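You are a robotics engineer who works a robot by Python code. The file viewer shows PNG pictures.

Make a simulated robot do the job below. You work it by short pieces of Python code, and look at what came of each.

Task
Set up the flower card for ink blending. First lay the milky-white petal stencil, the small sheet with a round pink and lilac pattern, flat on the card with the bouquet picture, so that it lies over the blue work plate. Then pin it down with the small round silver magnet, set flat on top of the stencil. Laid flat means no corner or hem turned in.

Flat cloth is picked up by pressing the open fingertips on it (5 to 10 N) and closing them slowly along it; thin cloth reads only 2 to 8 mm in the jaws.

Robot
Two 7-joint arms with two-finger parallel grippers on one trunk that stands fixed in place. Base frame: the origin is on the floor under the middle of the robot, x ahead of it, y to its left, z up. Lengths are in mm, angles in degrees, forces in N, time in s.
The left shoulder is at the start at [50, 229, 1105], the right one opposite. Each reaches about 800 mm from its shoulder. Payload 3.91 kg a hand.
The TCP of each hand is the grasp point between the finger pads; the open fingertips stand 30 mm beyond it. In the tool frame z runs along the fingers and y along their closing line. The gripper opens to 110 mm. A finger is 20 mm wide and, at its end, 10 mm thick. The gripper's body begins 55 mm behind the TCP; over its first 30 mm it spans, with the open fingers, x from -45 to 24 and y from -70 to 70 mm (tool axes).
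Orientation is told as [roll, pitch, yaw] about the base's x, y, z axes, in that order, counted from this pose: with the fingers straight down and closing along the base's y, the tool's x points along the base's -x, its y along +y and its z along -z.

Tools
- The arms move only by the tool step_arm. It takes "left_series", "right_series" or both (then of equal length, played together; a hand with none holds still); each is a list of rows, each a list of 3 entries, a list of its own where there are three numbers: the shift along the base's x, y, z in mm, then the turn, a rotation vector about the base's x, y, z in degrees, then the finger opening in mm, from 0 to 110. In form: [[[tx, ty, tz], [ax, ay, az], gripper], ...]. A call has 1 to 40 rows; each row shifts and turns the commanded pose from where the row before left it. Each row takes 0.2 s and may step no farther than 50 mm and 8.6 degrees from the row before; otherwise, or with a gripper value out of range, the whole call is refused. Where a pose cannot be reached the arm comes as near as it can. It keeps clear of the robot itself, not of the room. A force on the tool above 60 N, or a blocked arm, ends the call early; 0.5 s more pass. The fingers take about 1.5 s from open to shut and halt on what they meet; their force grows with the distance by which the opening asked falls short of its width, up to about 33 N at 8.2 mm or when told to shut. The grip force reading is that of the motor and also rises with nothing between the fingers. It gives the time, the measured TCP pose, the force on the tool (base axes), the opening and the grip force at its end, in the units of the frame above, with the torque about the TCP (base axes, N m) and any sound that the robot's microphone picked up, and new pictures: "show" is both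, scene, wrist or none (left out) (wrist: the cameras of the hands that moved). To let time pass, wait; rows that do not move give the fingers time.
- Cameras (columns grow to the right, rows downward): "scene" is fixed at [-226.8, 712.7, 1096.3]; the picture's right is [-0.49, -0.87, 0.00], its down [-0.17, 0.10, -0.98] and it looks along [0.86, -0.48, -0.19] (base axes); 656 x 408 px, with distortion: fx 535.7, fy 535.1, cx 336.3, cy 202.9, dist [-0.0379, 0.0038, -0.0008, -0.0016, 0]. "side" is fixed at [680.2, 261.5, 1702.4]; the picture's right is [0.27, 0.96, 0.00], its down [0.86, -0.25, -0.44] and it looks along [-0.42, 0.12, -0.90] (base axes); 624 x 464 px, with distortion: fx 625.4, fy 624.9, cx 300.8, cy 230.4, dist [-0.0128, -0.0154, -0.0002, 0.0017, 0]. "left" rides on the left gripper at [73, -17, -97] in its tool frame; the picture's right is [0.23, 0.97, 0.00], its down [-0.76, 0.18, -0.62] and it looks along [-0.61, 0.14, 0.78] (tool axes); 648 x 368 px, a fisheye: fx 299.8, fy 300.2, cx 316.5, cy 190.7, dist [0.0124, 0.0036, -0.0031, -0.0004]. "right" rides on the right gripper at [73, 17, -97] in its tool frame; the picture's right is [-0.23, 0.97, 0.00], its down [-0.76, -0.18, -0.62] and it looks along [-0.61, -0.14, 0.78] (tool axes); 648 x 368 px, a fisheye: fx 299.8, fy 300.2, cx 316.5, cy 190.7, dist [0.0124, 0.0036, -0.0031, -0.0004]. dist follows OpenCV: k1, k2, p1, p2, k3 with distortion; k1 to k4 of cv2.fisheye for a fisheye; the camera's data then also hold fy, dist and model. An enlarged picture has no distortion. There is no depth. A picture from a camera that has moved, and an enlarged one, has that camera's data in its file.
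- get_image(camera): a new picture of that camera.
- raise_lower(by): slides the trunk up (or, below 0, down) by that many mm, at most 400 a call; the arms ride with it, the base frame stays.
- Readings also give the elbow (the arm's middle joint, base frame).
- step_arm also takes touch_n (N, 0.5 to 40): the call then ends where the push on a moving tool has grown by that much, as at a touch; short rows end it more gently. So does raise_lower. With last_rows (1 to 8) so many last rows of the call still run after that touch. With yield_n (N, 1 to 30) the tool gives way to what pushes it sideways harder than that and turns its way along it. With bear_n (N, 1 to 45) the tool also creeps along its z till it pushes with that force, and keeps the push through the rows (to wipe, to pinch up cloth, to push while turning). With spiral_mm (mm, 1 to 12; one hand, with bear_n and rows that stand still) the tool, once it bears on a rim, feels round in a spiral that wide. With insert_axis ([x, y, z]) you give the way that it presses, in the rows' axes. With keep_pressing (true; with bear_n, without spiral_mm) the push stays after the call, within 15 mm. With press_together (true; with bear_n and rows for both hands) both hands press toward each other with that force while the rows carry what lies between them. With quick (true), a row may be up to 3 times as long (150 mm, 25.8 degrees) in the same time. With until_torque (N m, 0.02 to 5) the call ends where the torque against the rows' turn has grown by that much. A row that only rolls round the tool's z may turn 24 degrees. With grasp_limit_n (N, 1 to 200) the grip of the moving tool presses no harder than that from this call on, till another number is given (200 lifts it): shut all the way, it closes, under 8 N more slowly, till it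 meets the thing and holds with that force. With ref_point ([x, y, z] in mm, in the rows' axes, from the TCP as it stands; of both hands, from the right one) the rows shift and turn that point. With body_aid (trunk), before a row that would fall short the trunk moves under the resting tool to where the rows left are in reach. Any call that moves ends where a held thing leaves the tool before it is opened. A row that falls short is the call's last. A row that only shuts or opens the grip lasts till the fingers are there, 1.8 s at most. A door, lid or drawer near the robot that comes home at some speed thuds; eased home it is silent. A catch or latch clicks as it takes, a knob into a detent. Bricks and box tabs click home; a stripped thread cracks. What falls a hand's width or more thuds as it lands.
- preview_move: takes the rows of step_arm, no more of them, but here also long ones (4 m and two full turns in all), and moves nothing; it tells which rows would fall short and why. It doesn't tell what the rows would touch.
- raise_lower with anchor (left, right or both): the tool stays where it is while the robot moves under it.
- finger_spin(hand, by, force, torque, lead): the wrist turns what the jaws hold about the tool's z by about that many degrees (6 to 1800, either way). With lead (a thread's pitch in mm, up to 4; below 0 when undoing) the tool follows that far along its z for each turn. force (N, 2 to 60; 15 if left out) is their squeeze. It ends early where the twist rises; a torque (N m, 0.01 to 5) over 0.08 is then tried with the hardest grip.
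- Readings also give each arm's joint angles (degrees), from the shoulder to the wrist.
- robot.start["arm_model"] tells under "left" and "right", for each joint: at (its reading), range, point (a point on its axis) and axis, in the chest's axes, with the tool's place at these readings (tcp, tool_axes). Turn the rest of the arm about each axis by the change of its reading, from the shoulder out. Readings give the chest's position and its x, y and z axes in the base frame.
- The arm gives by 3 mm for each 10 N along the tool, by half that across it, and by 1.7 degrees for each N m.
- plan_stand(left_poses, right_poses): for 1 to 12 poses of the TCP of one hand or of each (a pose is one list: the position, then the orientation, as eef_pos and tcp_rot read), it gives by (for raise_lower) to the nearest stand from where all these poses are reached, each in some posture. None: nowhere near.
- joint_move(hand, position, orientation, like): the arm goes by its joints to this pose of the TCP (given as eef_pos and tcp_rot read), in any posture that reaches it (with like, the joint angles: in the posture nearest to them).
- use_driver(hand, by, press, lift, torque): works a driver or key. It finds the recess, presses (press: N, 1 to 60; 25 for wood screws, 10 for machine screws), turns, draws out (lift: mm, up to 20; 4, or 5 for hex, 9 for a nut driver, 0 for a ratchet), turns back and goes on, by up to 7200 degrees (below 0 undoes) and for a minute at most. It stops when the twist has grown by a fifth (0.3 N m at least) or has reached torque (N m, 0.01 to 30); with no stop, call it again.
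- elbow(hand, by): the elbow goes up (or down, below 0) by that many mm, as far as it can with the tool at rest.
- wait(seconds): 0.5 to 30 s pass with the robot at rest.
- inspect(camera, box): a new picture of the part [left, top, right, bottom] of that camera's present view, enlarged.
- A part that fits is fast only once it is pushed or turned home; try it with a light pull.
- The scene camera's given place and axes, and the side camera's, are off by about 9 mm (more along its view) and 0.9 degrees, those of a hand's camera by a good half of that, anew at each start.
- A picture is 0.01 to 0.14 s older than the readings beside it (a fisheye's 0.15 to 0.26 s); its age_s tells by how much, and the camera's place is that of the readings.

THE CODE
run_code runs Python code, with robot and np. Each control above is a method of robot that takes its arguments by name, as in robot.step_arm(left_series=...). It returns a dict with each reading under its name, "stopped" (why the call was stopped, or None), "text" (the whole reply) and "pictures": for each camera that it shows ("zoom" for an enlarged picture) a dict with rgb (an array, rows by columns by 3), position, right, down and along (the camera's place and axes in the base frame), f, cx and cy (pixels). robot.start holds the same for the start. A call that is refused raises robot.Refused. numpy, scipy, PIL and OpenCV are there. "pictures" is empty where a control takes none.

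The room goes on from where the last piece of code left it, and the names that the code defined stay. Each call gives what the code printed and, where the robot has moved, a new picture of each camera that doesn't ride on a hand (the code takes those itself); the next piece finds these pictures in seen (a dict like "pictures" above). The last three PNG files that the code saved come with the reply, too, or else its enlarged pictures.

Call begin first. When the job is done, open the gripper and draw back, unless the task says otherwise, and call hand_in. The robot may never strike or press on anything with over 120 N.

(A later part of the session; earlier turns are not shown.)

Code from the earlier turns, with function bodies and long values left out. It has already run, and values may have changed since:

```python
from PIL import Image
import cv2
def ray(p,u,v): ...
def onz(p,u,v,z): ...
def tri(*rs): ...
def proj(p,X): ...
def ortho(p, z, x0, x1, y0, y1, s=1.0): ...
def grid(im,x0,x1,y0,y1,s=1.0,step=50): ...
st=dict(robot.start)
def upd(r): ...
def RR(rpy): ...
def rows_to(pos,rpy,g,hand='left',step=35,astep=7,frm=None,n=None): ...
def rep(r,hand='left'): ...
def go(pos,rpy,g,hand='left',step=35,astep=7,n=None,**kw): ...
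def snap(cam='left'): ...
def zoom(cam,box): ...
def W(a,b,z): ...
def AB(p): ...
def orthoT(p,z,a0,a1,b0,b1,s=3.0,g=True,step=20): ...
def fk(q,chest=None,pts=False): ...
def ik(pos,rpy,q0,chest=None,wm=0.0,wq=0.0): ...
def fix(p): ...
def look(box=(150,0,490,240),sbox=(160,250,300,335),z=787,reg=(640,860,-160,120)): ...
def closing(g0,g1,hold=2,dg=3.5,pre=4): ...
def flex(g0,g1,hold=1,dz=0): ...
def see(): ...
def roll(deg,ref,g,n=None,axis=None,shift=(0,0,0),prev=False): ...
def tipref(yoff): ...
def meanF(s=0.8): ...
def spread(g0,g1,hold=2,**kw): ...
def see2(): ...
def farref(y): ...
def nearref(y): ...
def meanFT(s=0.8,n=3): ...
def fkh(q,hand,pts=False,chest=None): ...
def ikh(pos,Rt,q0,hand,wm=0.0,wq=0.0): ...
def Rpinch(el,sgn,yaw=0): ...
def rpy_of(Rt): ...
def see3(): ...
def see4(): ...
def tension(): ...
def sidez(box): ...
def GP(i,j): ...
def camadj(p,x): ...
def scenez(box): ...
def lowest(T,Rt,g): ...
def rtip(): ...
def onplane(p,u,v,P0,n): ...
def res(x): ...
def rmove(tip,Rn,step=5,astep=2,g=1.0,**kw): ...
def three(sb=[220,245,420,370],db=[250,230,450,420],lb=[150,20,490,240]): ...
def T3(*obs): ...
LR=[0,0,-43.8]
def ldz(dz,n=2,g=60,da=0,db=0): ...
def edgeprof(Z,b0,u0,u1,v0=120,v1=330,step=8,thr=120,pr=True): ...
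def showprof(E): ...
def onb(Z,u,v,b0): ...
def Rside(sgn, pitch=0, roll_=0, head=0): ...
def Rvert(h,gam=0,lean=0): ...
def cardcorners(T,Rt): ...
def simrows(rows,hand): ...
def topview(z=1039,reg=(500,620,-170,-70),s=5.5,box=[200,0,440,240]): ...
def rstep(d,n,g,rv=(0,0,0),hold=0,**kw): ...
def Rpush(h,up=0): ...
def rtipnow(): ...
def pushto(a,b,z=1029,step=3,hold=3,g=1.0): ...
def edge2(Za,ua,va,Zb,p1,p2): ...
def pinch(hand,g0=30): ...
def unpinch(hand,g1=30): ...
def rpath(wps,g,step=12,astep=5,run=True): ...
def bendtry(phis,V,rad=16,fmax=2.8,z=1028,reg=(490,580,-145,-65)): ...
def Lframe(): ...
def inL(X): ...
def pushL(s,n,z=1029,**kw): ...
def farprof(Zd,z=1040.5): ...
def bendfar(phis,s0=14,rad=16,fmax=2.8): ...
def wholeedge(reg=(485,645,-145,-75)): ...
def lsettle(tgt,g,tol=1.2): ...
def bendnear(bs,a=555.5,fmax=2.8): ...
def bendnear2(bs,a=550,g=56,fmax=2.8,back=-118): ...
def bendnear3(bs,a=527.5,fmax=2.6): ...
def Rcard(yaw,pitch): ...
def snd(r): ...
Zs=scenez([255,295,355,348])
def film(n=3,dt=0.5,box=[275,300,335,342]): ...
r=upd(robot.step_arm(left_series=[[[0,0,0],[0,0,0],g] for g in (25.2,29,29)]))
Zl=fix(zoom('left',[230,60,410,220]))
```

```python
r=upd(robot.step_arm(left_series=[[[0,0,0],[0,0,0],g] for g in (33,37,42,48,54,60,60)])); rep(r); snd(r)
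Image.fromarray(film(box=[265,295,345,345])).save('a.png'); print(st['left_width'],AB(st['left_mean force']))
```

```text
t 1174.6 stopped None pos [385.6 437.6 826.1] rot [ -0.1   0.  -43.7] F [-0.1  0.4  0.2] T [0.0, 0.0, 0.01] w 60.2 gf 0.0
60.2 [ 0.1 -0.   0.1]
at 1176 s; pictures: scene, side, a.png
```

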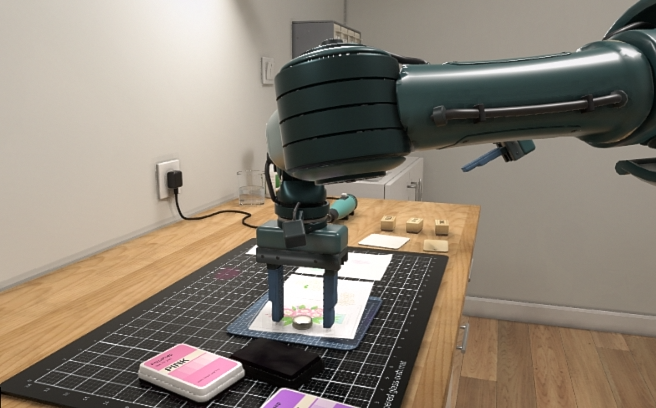

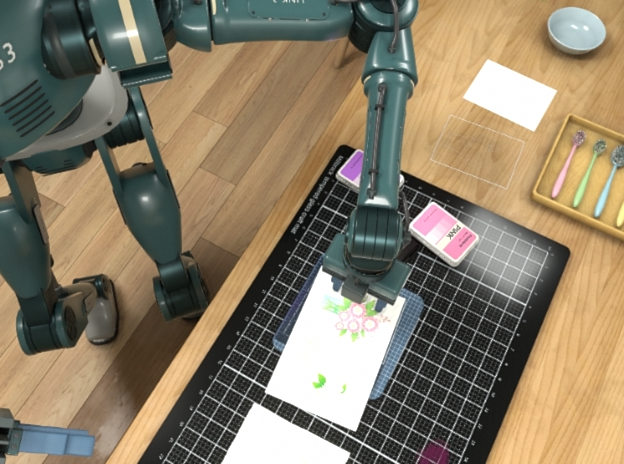

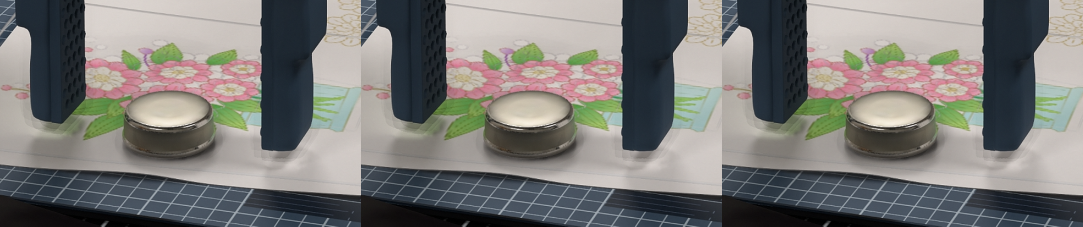

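```python
r=ldz(6,n=4,g=60); snd(r); r=ldz(20,n=5,g=60); snd(r)
r=go(W(600,10,915),[0,0,-43.8],110,step=12); snd(r)
r=upd(robot.wait(seconds=8)); snd(r)
Zs=scenez([240,285,370,350]); Image.fromarray(Zs['rgb']).save('a.png')
Zl=fix(zoom('left',[130,0,510,260])); Image.fromarray(Zl['rgb']).save('b.png')
Image.fromarray(orthoT(Zl,792,485,690,-100,100,s=3.6,step=20)).save('c.png')
```

```text
None [581.2  36.6 832.2] F [ 0.1 -0.1 -0.2] RF [-0.1  0.1 -0. ]
None [581.   36.5 851.6] F [ 0.2 -0.2  0.1] RF [-0.1  0.1 -0.1]
t 1180.8 stopped None pos [416.4 432.5 915.8] rot [ -0.1   0.  -43.7] F [ 0.1 -0.4 -0.4] T [0.0, -0.01, -0.02] w 109.6 gf 0.0
at 1189 s; pictures: scene, side, a.png, b.png, c.png
```

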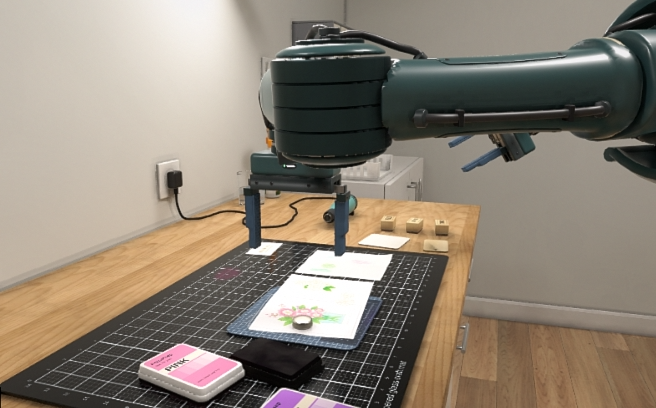

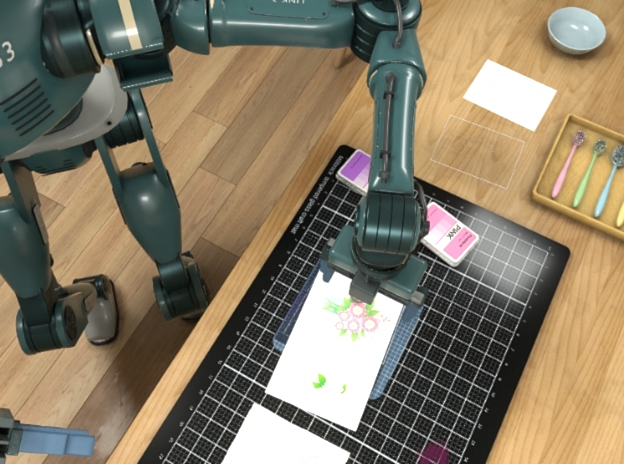

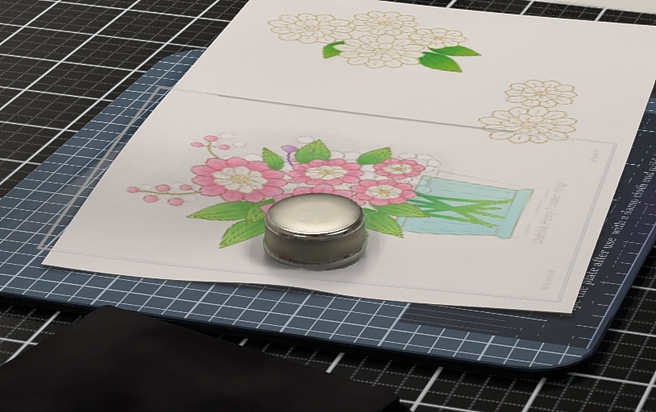

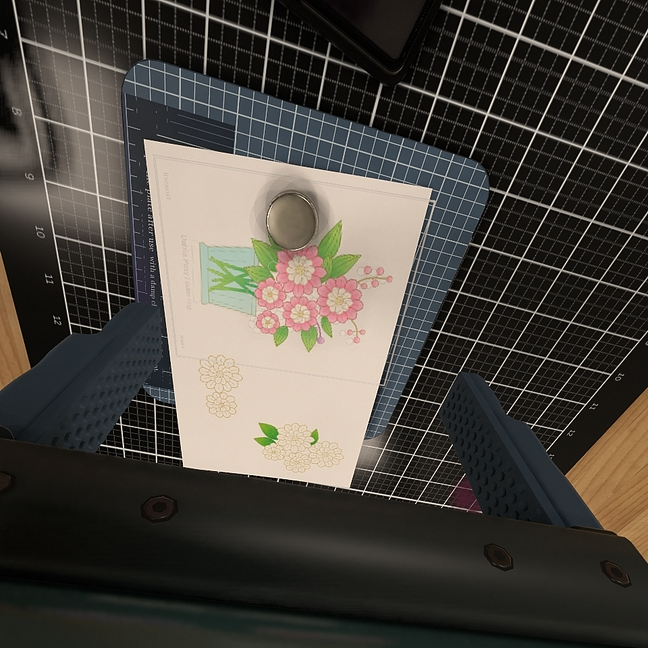

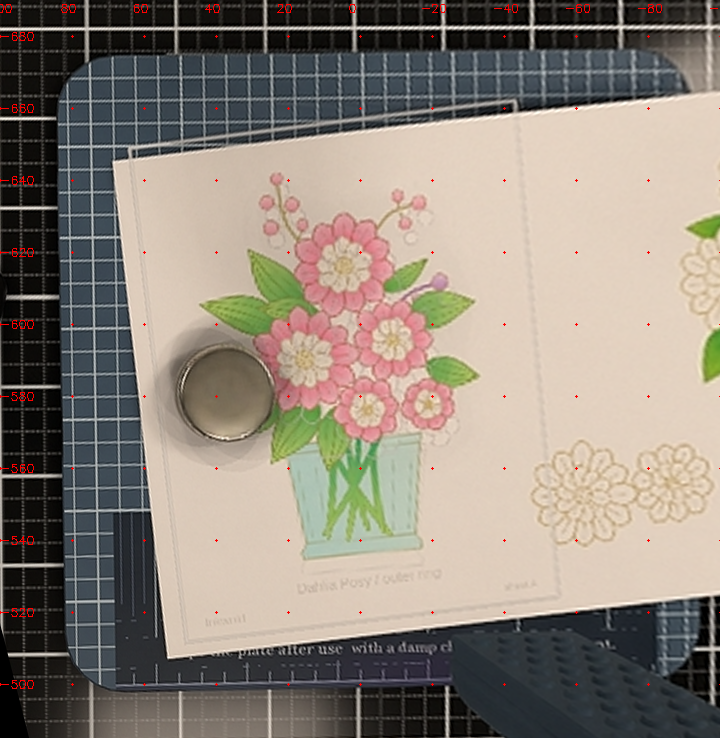

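```python
for nm,s_,l_ in [('nL',(562,300),(153,155)),('nR',(615,143),(176,355)),('fL',(38,247),(436,200)),('fR',(160,87),(385,386)),('card nL',(572,312),(144,140)),('card fL',(42,265),(432,188)),('magnet top',(314,212),(292,220))]: print(nm,T3((Zs,*s_),(Zl,*l_)))
r=go(W(590,60,1000),[0,0,-20],110,step=20); snd(r)
r=go(W(520,260,1050),[0,0,0],110,step=25); snd(r)
r=upd(robot.wait(seconds=5)); snd(r)
Zs=scenez([215,255,400,360]); Zd=sidez([240,225,460,450])
Image.fromarray(Zs['rgb']).save('a.png');Image.fromarray(Zd['rgb']).save('b.png')
Image.fromarray(orthoT(Zd,791,480,700,-180,110,s=2.4,step=20)).save('c.png')
```

```text
nL (array([510.7,  48.2, 791. ]), array([0.3, 0.3]))
nR (array([523.2, -56.1, 790.4]), array([0.4, 0.4]))
fL (array([648.5,  64.7, 793.7]), array([0.4, 0.4]))
fR (array([660.6, -40.9, 797.3]), array([1., 1.]))
card nL (array([506.7,  52.9, 790.6]), array([0.2, 0.2]))
card fL (array([645.3,  68.8, 790.9]), array([0.3, 0.3]))
magnet top (array([580.8,  39.7, 801.9]), array([0.4, 0.4]))
t 1190.3 stopped None pos [375.4 458.3 999.6] rot [  0.2  -0.5 -20.6] F [-0.8  0.7 -0.5] T [0.0, 0.01, 0.02] w 109.6 gf 0.1
t 1192.5 stopped None pos [ 184.5  553.2 1049.6] rot [-0.2  0.1  0.1] F [-0.2  0.6  0.5] T [-0.01, 0.03, 0.01] w 109.6 gf 0.0
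at 1197 s; pictures: scene, side, a.png, b.png, c.png
```

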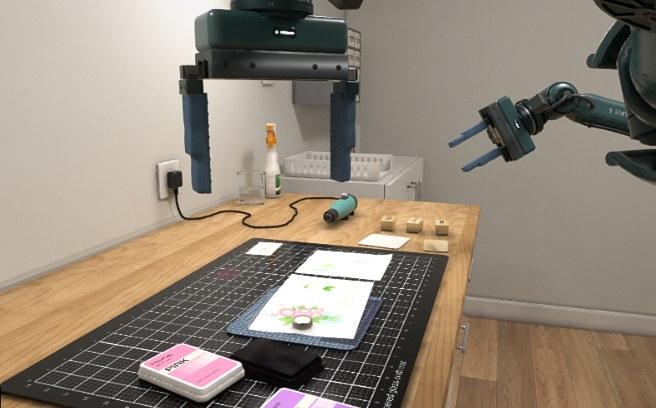

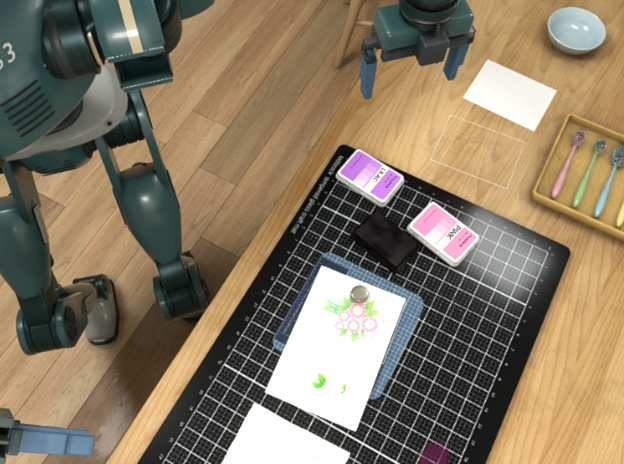

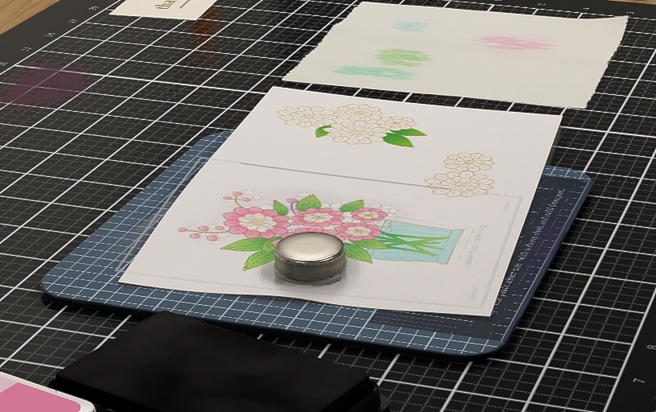

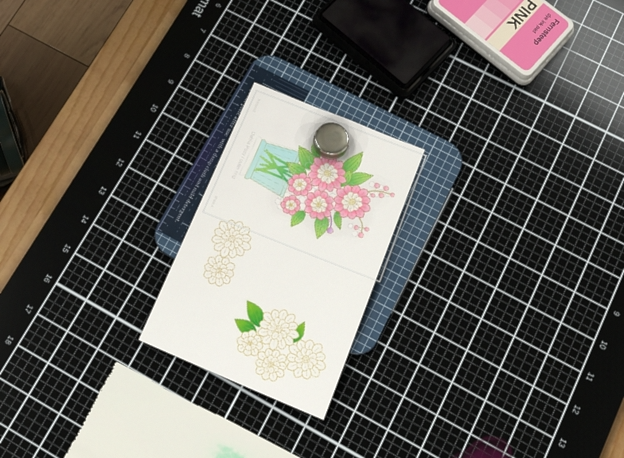

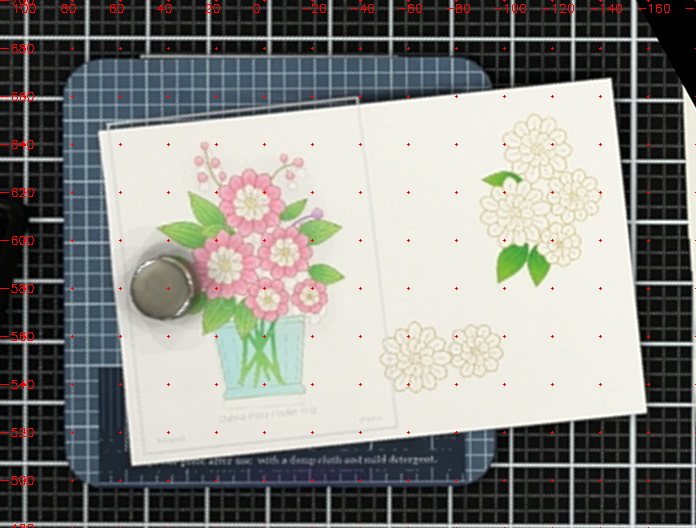

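```python
Zs=scenez([252,285,312,323]); Zd=sidez([345,295,405,375])
Image.fromarray(Zs['rgb']).save('a.png');Image.fromarray(Zd['rgb']).save('b.png')
Zs2=scenez([310,292,380,336]); Image.fromarray(Zs2['rgb']).save('c.png')
```

```text
at 1197 s; pictures: a.png, b.png, c.png
```

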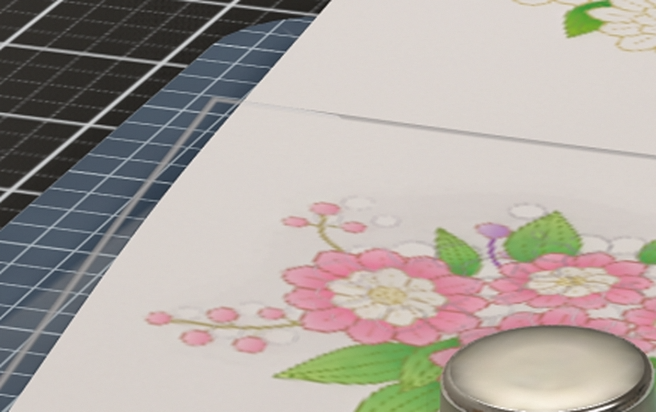

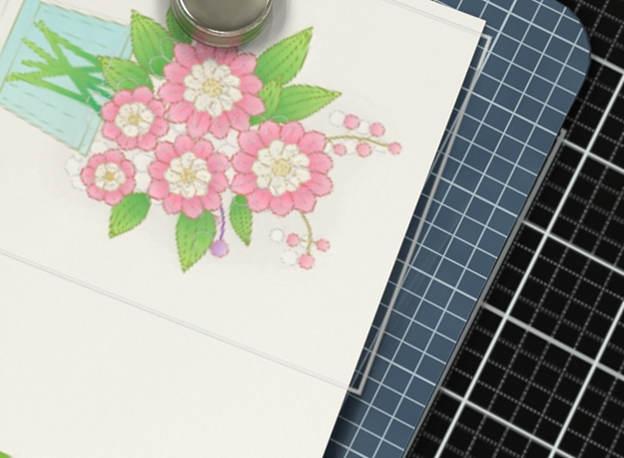

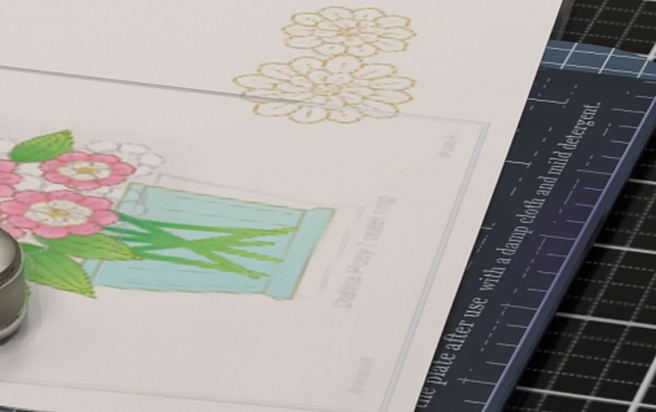

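```python
for nm,s_,d_ in [('stencil fR',(214,98),(360,394)),('edge crossing',(245,102),(349,391)),('print berry1',(324,209),(307,261)),('hole1',(357,202),(289,257)),('print berry2',(353,227),(294,240)),('hole2',(386,221),(277,236)),('print berry L',(158,318),(395,148)),('purple',(492,231),(220,248))]:
    print(nm,T3((Zs,*s_),(Zd,*d_)))
```

```text
stencil fR (array([660.1, -41. , 797.3]), array([0.2, 0.2]))
edge crossing (array([656.7, -41.8, 796.8]), array([1., 1.]))
print berry1 (array([632.9, -15.3, 794.3]), array([0.2, 0.2]))
hole1 (array([628.5, -16.9, 795.2]), array([0., 0.]))
print berry2 (array([627.4, -11.8, 793.8]), array([0.3, 0.3]))
hole2 (array([623.1, -13.2, 794.6]), array([0.2, 0.2]))
print berry L (array([639.7,  23.6, 793.8]), array([0.2, 0.2]))
purple (array([611.4, -22.2, 791.1]), array([0.2, 0.2]))
at 1197 s; pictures: none, as the robot has not moved
```

Request:
hand_in()

```text
Handed in.
```

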